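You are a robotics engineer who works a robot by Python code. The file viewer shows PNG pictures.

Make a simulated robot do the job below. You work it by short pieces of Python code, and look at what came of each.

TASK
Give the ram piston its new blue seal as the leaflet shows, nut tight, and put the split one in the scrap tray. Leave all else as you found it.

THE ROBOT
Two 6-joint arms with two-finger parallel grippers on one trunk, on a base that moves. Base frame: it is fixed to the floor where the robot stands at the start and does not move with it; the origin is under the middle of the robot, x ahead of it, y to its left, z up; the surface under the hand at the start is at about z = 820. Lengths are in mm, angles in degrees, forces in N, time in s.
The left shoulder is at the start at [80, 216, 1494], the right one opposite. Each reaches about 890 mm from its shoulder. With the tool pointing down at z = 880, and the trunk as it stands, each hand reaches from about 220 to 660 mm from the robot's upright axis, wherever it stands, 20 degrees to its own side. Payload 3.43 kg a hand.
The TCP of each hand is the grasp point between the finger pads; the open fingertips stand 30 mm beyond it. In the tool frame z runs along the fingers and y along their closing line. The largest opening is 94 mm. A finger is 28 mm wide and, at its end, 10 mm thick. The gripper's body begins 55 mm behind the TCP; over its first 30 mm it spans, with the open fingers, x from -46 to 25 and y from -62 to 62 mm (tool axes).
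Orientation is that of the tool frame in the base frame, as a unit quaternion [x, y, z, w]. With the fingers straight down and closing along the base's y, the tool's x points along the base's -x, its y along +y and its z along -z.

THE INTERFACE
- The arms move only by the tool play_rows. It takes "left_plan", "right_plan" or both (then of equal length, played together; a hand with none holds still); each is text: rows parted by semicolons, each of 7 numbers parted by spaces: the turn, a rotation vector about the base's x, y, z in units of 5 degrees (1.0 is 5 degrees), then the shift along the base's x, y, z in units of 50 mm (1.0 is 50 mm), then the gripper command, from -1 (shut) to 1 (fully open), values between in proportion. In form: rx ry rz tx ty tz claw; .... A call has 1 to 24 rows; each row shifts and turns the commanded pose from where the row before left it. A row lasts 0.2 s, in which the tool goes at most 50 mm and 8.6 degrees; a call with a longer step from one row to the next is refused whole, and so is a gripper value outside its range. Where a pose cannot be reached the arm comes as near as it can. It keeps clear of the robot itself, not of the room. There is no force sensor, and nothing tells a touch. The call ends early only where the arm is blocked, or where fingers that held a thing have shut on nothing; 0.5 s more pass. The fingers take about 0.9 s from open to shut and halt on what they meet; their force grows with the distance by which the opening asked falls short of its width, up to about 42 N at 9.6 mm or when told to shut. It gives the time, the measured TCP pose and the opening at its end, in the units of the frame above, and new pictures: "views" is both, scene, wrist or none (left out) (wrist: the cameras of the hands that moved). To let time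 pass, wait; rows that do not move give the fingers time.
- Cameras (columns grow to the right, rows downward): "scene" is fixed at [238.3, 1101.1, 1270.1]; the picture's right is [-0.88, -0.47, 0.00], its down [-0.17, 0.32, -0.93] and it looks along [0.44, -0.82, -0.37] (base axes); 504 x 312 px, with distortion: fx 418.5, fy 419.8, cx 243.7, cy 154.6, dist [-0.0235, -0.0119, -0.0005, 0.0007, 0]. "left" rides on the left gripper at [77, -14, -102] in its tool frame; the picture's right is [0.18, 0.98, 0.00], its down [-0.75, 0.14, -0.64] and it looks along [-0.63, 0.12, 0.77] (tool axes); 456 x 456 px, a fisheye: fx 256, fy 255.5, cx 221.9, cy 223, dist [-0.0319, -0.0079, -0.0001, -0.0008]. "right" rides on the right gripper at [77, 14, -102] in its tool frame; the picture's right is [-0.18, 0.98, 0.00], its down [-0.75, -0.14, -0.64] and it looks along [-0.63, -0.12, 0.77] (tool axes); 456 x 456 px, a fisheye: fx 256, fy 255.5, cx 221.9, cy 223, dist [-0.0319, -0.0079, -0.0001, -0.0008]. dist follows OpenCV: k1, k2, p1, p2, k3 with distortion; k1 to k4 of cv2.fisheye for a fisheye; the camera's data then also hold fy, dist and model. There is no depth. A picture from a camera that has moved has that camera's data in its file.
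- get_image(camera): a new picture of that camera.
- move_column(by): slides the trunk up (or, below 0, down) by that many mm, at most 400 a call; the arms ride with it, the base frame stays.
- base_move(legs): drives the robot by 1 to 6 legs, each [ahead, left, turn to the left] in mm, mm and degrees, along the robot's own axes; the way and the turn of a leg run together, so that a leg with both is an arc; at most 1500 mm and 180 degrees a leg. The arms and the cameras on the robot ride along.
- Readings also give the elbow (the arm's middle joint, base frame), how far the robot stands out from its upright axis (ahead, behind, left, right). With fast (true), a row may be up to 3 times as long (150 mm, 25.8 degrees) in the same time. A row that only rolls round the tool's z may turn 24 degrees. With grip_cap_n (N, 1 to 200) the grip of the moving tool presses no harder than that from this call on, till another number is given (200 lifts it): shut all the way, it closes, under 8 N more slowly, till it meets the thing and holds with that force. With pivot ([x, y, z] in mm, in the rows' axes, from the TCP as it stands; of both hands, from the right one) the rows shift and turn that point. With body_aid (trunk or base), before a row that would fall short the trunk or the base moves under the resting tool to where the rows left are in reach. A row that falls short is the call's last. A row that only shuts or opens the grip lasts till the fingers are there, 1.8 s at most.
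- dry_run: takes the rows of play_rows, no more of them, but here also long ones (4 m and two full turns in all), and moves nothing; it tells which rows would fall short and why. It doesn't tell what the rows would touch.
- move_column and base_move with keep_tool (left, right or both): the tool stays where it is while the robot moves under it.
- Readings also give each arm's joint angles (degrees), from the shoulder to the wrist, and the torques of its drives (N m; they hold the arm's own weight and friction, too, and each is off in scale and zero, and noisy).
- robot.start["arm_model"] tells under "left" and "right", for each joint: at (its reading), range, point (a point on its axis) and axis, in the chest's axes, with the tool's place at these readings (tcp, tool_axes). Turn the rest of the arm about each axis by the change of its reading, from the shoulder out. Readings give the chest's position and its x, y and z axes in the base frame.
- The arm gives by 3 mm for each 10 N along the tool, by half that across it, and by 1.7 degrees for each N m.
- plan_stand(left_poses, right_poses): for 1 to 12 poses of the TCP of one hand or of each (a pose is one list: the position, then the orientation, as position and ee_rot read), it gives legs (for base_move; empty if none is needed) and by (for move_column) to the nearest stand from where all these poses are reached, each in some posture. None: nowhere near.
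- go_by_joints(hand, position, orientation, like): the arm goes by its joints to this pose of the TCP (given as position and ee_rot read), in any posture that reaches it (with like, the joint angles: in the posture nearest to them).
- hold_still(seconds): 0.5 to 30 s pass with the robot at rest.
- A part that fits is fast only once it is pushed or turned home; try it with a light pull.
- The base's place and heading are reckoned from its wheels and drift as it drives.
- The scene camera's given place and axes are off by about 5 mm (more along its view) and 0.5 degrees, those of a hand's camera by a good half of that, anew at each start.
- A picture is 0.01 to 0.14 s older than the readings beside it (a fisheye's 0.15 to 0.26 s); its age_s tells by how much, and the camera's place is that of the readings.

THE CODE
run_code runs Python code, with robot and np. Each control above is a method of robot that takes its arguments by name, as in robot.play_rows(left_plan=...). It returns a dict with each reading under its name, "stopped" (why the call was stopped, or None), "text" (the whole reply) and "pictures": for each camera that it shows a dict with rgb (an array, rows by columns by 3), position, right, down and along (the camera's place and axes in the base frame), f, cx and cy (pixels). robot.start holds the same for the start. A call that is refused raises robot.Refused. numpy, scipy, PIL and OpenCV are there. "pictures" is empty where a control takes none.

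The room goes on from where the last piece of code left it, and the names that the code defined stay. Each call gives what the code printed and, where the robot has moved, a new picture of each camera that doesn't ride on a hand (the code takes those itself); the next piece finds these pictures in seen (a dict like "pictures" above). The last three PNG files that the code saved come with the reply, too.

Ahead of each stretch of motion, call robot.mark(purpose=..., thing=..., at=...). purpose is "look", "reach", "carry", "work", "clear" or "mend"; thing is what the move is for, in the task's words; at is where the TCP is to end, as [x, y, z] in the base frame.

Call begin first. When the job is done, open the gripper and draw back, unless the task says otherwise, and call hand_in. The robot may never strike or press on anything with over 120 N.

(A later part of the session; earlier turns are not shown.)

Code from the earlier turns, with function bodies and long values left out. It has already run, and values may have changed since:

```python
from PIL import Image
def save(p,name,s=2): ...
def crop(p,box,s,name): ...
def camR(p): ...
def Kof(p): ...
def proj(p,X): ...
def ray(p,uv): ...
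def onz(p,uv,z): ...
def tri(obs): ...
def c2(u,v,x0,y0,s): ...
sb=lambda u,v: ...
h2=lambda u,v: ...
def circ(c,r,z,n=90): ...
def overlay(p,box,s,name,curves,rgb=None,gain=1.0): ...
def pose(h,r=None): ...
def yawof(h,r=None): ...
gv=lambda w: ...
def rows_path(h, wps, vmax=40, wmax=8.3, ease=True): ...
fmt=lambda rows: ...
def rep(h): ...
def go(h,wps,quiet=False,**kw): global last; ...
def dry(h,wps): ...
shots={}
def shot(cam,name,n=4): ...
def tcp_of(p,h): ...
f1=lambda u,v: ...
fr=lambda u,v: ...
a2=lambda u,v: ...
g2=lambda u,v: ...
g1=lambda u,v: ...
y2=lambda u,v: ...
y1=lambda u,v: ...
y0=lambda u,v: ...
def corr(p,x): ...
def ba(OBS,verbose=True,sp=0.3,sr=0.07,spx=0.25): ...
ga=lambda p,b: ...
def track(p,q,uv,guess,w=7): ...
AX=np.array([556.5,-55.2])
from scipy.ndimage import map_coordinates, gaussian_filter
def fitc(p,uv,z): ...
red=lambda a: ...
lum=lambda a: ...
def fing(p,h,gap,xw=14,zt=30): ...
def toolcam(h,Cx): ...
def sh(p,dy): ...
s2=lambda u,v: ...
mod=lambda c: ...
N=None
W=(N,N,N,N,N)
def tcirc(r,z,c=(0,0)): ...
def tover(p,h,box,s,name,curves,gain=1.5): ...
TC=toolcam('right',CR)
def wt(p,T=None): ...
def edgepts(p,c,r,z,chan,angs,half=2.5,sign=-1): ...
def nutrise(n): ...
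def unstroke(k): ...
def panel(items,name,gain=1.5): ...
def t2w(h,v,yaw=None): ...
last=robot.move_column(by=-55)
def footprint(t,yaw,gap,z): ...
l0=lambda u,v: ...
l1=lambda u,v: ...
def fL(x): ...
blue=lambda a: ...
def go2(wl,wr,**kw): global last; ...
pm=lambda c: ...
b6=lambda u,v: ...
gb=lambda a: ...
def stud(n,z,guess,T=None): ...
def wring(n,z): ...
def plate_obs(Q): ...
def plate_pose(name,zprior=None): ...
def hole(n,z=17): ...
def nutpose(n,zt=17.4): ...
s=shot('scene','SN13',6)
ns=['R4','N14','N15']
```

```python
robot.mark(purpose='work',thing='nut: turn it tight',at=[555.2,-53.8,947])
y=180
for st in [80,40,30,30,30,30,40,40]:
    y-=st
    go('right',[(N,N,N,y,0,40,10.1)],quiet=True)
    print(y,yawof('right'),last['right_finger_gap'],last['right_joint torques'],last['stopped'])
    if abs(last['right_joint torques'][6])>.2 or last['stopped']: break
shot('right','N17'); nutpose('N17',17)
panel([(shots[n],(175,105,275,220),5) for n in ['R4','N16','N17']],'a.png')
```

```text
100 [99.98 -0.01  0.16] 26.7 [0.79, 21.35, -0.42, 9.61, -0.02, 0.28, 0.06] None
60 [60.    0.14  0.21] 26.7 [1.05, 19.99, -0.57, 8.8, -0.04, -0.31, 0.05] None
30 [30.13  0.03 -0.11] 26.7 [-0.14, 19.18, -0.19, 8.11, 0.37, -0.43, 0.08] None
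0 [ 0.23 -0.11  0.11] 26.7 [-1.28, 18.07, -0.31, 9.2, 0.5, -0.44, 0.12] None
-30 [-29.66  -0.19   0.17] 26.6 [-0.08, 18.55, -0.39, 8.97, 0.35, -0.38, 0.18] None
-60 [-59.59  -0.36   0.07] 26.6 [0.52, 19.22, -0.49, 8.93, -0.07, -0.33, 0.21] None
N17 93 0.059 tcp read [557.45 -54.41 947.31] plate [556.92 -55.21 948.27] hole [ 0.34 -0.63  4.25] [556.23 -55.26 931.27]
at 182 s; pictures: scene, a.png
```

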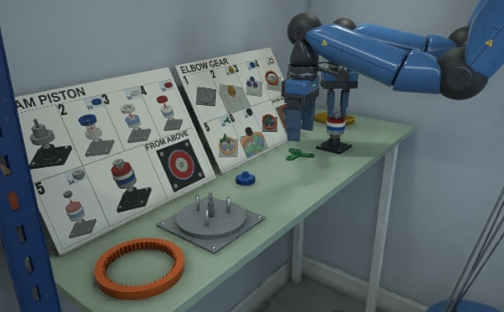

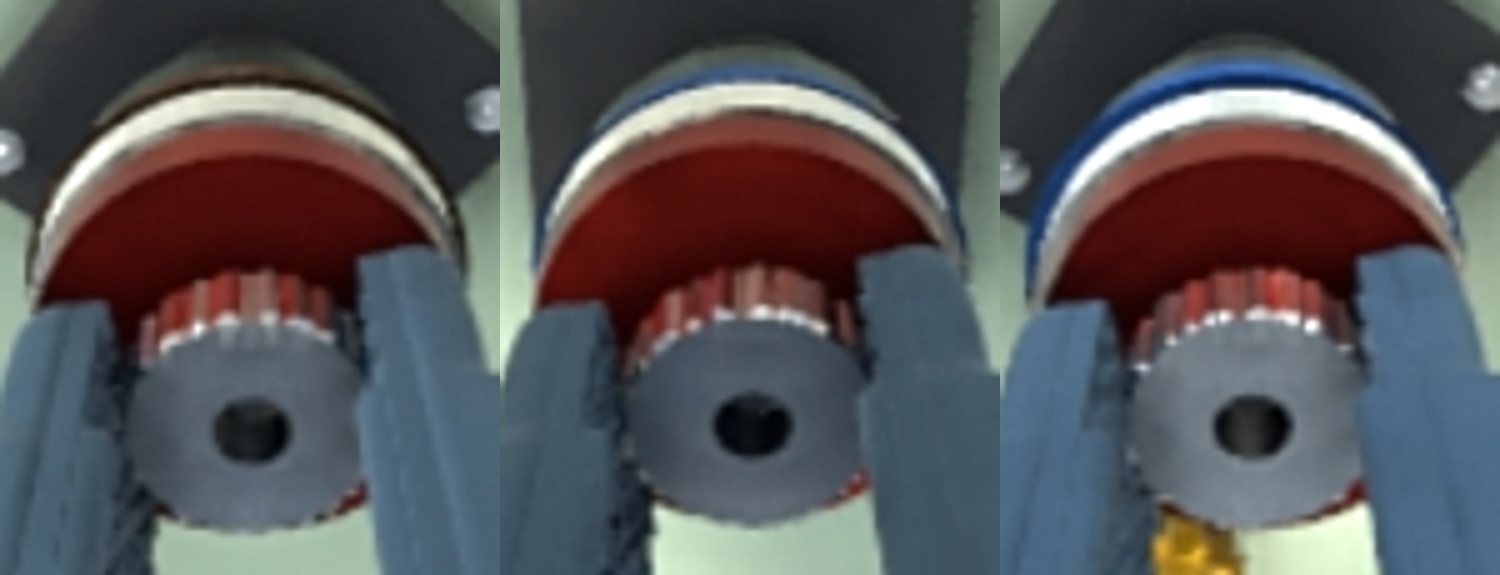

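```python
ns=['N17']
for y in [-80,-100,-120,-140]:
    go('right',[(N,N,N,y,0,40,7)],quiet=True)
    print(y,yawof('right'),last['right_finger_gap'],last['right_joint torques'],last['stopped'])
    shot('right','Nt%d'%-y); ns.append('Nt%d'%-y)
    if abs(last['right_joint torques'][6])>.6 or last['stopped']: break
panel([(shots[n],(190,145,260,220),4) for n in ns],'a.png')
```

```text
-80 [-79.29  -0.09   0.07] 26.7 [0.41, 18.64, -0.47, 8.93, -0.17, -0.31, 0.31] None
-100 [-99.08   0.09   0.07] 26.6 [0.52, 20.37, -0.25, 9.19, 0.07, -0.02, 0.44] None
-120 [-120.     -0.1    -0.06] 27.1 [0.71, 24.31, -0.14, 12.43, 0.14, 0.13, 0.06] None
-140 [-139.4    -0.14   -0.29] 27.2 [0.85, 23.09, -0.19, 11.09, -0.16, 0.29, 0.34] None
at 186 s; pictures: scene, a.png
```

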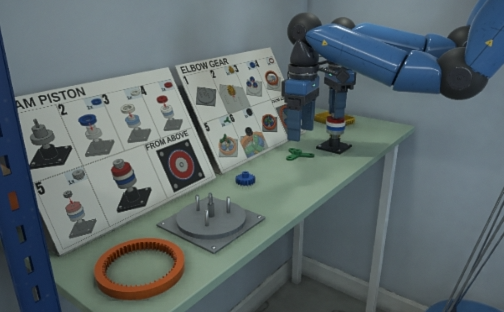

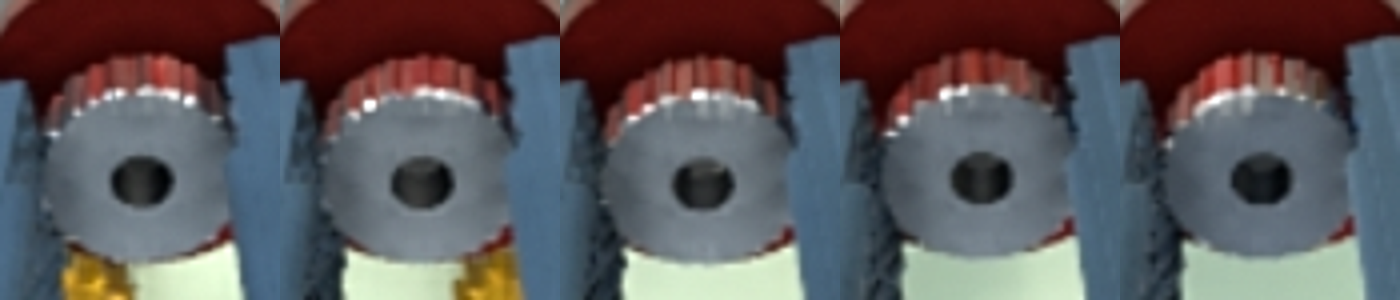

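```python
rows_=[]
for n in ['N16','N17','Nt80','Nt100','Nt120','Nt140']:
    Q=wt(shots[n]); h=hole(n)[0]; a=np.radians(np.linspace(-50,60,880)); zz=np.linspace(34,12,130)
    AA,ZZ=np.meshgrid(a,zz); P=np.c_[h[0]+14.3*np.cos(AA.ravel()),h[1]+14.3*np.sin(AA.ravel()),ZZ.ravel()]; uv=proj(Q,P)
    im=np.stack([map_coordinates(Q['rgb'][...,k].astype(float),[uv[:,1],uv[:,0]],order=3).reshape(AA.shape) for k in range(3)],2)
    rows_.append(np.clip(im*1.7,0,255).astype(np.uint8)); print(n,h)
Image.fromarray(np.vstack(rows_)).save('a.png')
for n in ('R3','R4','R5','N17','Nt100','Nt140'):
    Q,x,k,e=plate_pose(n); h=hole(n)[0]; d=ray(Q,proj(TC,[h[0],h[1],17]))[0]; t=((AX-Q['position'][:2])@d[:2])/(d[:2]@d[:2]); print(n,x,Q['position']+t*d)
```

```text
N16 [ 0.56 -0.56  4.23]
N17 [ 0.34 -0.63  4.25]
Nt80 [ 0.13 -0.6   4.32]
Nt100 [-0.15 -0.51  4.23]
Nt120 [ 0.87 -0.56  4.24]
Nt140 [ 0.75 -0.59  4.18]
R3 [ 0.59 -1.72  0.64  0.19] [556.65 -55.44 931.06]
R4 [ 0.81 -0.23  0.35  0.26] [556.4  -55.04 931.17]
R5 [-0.21 -0.83 -1.19 -0.44] [556.21 -55.37 931.85]
N17 [-0.52 -0.8   0.96  4.45] [556.26 -55.32 931.16]
Nt100 [ 0.82  0.37 -1.07  2.67] [556.14 -55.1  930.47]
Nt140 [-0.95 -0.22  0.17  2.79] [556.4  -55.05 931.27]
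at 186 s; pictures: a.png
```

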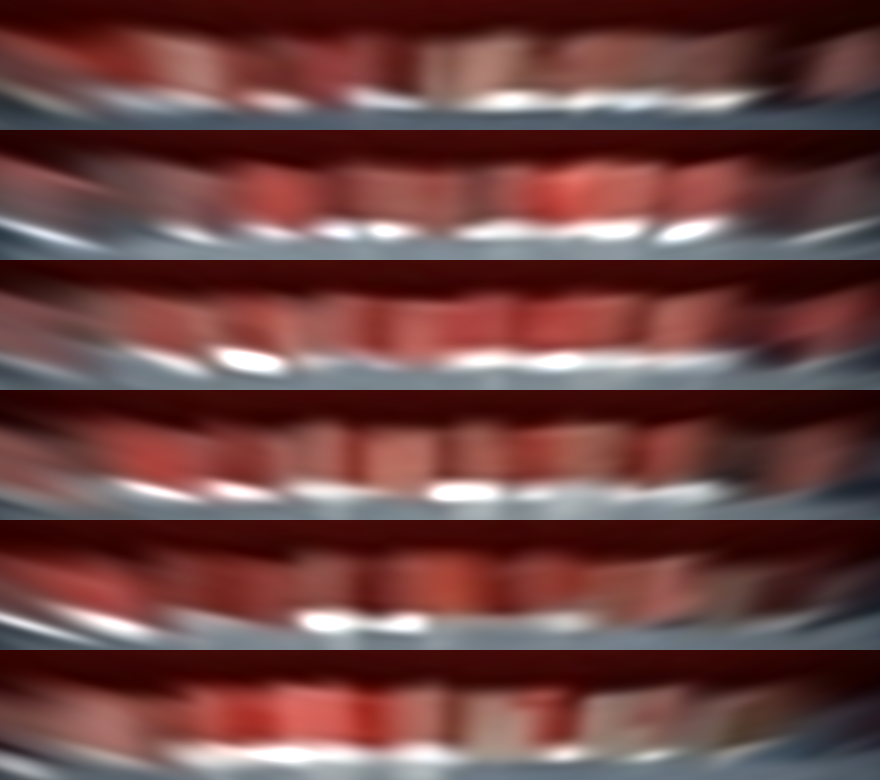

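```python
robot.mark(purpose='work',thing='nut: final tightening',at=[555.2,-53.8,947.3])
go('right',[(N,N,N,N,40),(N,N,N,-80,40,40,20),(N,N,N,N,0)])
shot('right','F0'); ns=['F0']
for y in [-85,-90,-95,-100,-105,-110,-115]:
    go('right',[(N,N,N,y,0,40,5.1)],quiet=True)
    print(y,yawof('right'),last['right_finger_gap'],last['right_joint torques'],last['stopped'])
    shot('right','F%d'%-y); ns.append('F%d'%-y)
    if abs(last['right_joint torques'][6])>.7 or last['stopped']: break
def unwrap(ns,name):
    rows_=[]
    for n in ns:
        Q=wt(shots[n]); h=hole(n)[0]; a=np.radians(np.linspace(-50,60,880)); zz=np.linspace(35,12,120)
        AA,ZZ=np.meshgrid(a,zz); P=np.c_[h[0]+14.3*np.cos(AA.ravel()),h[1]+14.3*np.sin(AA.ravel()),ZZ.ravel()]; uv=proj(Q,P)
        im=np.stack([map_coordinates(Q['rgb'][...,k].astype(float),[uv[:,1],uv[:,0]],order=3).reshape(AA.shape) for k in range(3)],2)
        rows_.append(np.clip(im*1.7,0,255).astype(np.uint8)); print(n,h,'pic yaw %.1f'%(tcp_of(shots[n],'right')[1][0]+plate_pose(n)[1][3]))
    Image.fromarray(np.vstack(rows_)).save(name)
unwrap(ns,'a.png')
```

```text
right t 188.8 stop None pos [555.3 -56.  952.6] cmd [555.2 -53.8 947.3] ypr [-79.86   0.07   0.09] cyaw -80.0 gap 27.2 
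  j [-18.5, 24.4, 0.0, 78.4, 0.1, -102.5, 98.3] tq [0.38, 17.7, -0.12, 7.81, 0.09, -0.2, 0.0]
-85 [-84.65   0.08  -0.08] 27.1 [0.45, 18.22, -0.48, 7.25, 0.15, 0.01, 0.14] None
-90 [-89.68   0.08  -0.08] 27.4 [0.44, 15.07, -0.31, 6.0, 0.14, -0.02, 0.13] None
-95 [-94.46   0.17   0.16] 26.8 [0.46, 15.77, -0.02, 6.87, 0.14, 0.02, 0.08] None
-100 [-99.33   0.19   0.31] 26.8 [0.27, 15.84, -0.29, 6.92, 0.03, -0.03, 0.22] None
-105 [-104.13    0.11    0.23] 26.8 [0.9, 16.05, -0.25, 6.66, 0.11, -0.02, 0.39] None
-110 [-109.38   -0.09   -0.07] 27.2 [0.56, 16.34, -0.04, 7.46, 0.18, -0.02, 0.31] None
-115 [-114.18    0.1     0.06] 27.2 [0.15, 17.67, -0.23, 6.73, 0.03, 0.35, 0.25] None
F0 [ 2.22 -0.22  4.15] pic yaw -79.7
F85 [ 2.21 -0.25  4.15] pic yaw -83.6
F90 [ 2.3  -0.25  4.14] pic yaw -89.6
F95 [ 2.14 -0.26  4.14] pic yaw -92.3
F100 [ 2.06 -0.27  4.17] pic yaw -97.5
F105 [ 2.06 -0.27  4.16] pic yaw -102.0
F110 [ 2.04 -0.36  4.18] pic yaw -108.5
F115 [ 2.47 -0.3   4.21] pic yaw -113.8
at 193 s; pictures: scene, a.png
```

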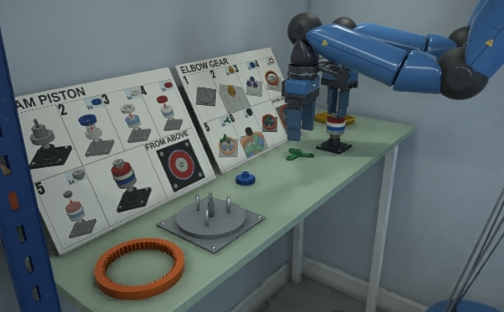

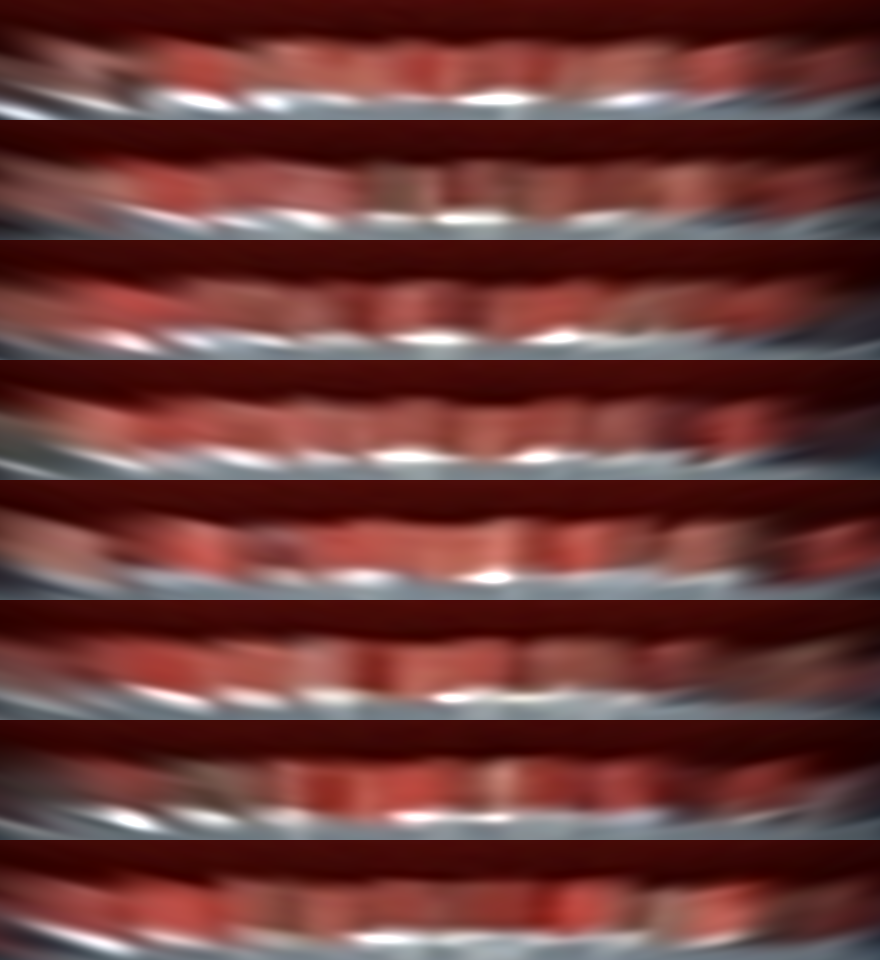

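```python
robot.mark(purpose='clear',thing='nut, tight on the piston',at=[490,-170,972])
go('right',[(N,N,N,N,70)],quiet=True); assert last['right_finger_gap']>50
go('right',[(N,N,962,N,94,15),(N,N,982,-107,94,20),W],quiet=True)
q=shot('right','Z1'); 
go('right',[(490,-170,972,-50,94,25),W,W])
q=shot('right','Z2'); save(q,'c.png')
panel([(shots['R2b'],(160,55,300,200),5),(shots['Z1'],(160,55,300,200),5)],'a.png',1.4)
s=shot('scene','SZ',6); save(s,'b.png',3)
```

```text
right t 196.8 stop None pos [ 491.3 -171.2  975.5] cmd [ 490. -170.  972.] ypr [-50.05   0.     0.  ] cyaw -50.0 gap 93.6 
  j [-6.2, 11.2, 0.0, 101.9, 0.0, -113.1, 56.3] tq [0.23, 14.97, -0.34, 8.01, 0.03, 0.1, 0.0]
at 197 s; pictures: scene, c.png, a.png, b.png
```

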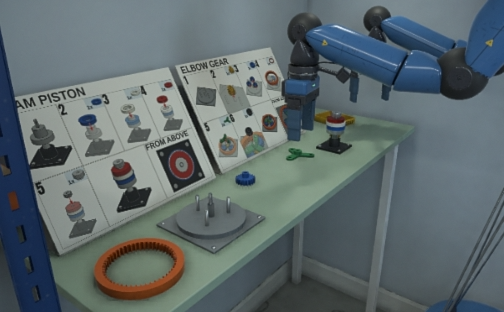

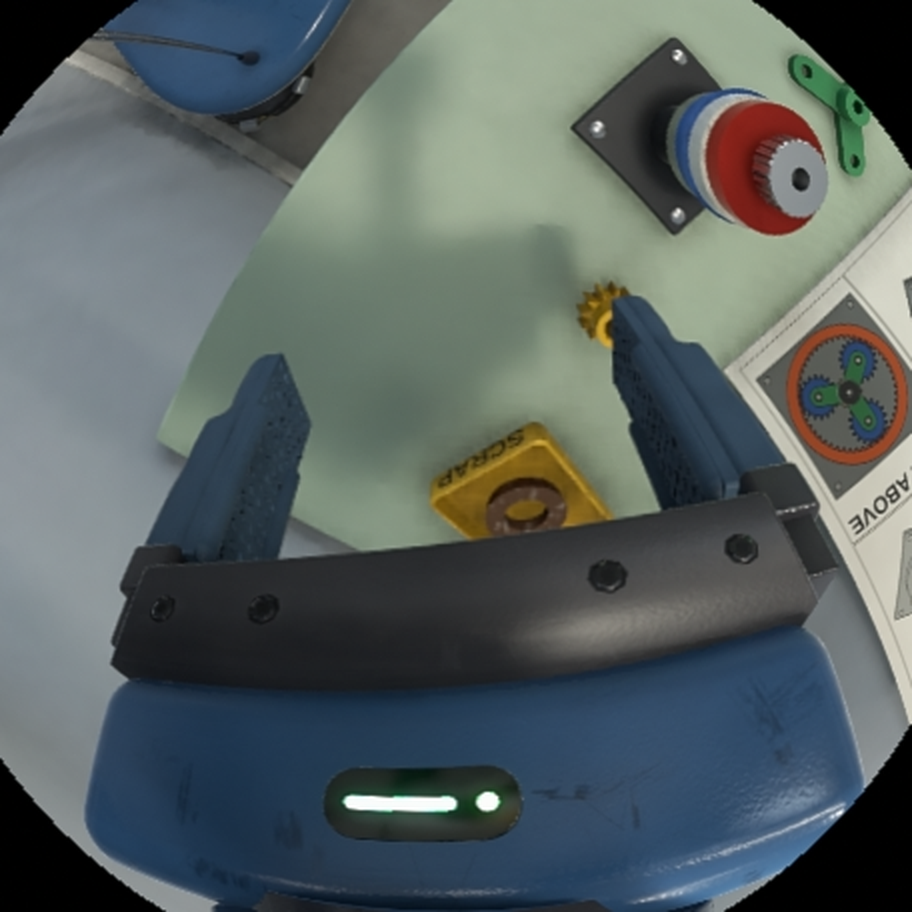

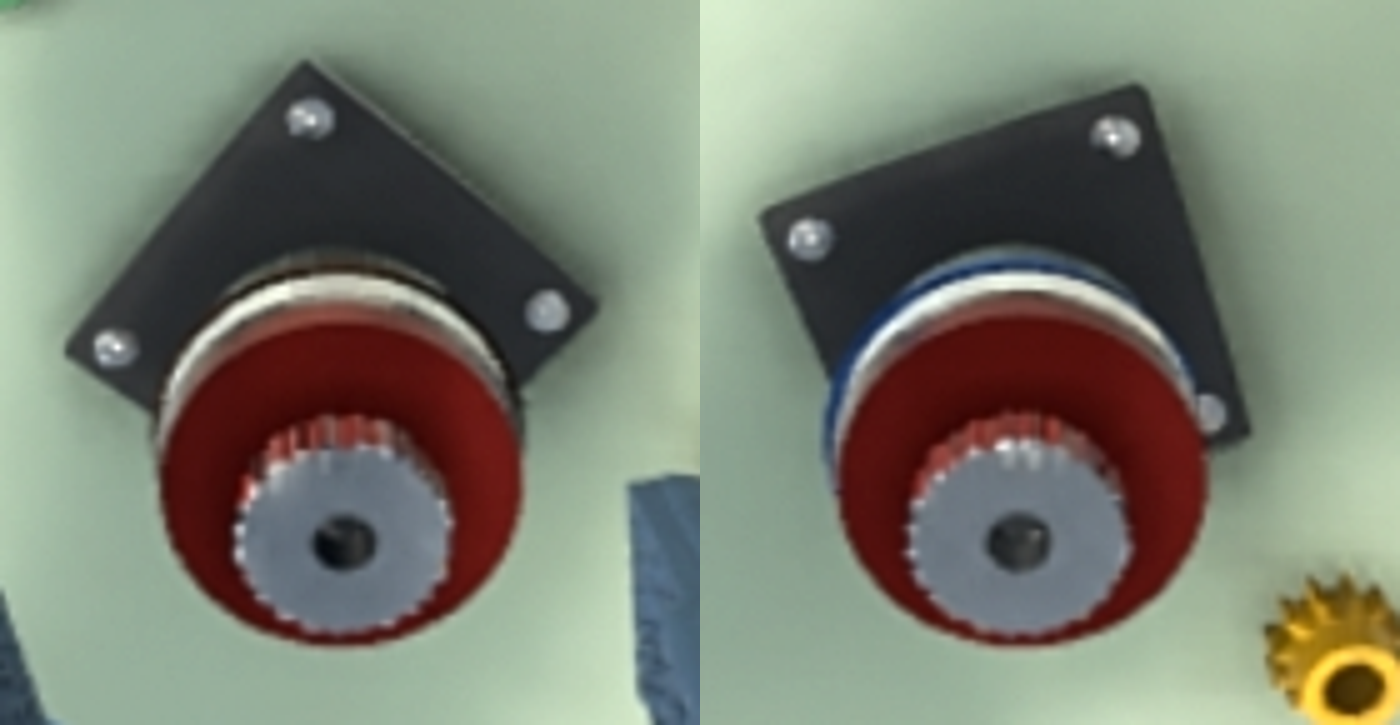

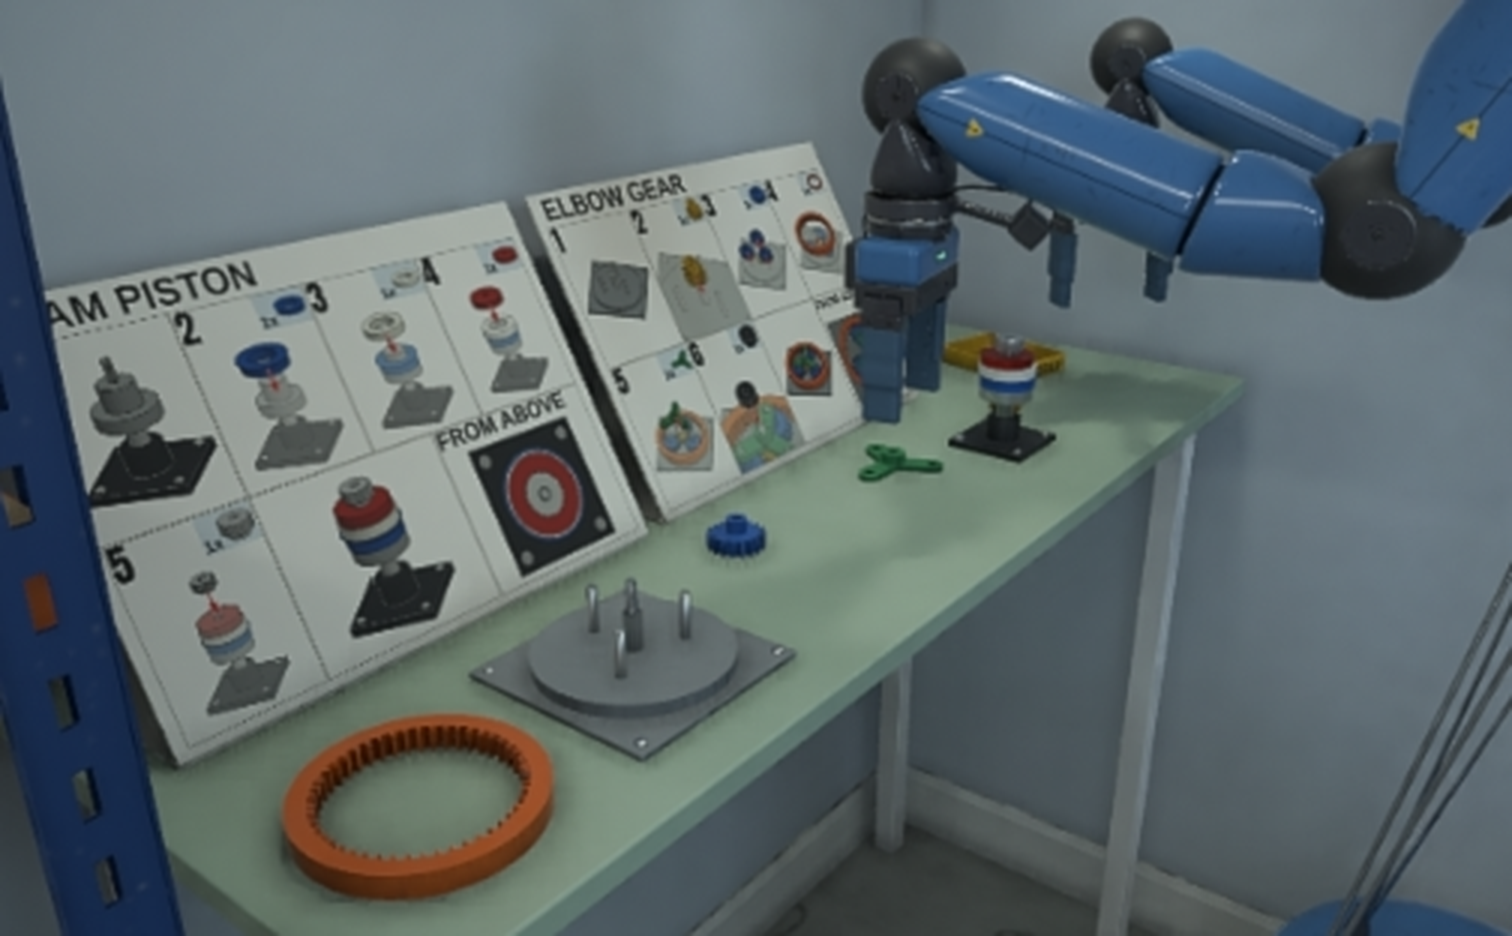

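Request:
hand_in()

```text
Handed in.
```

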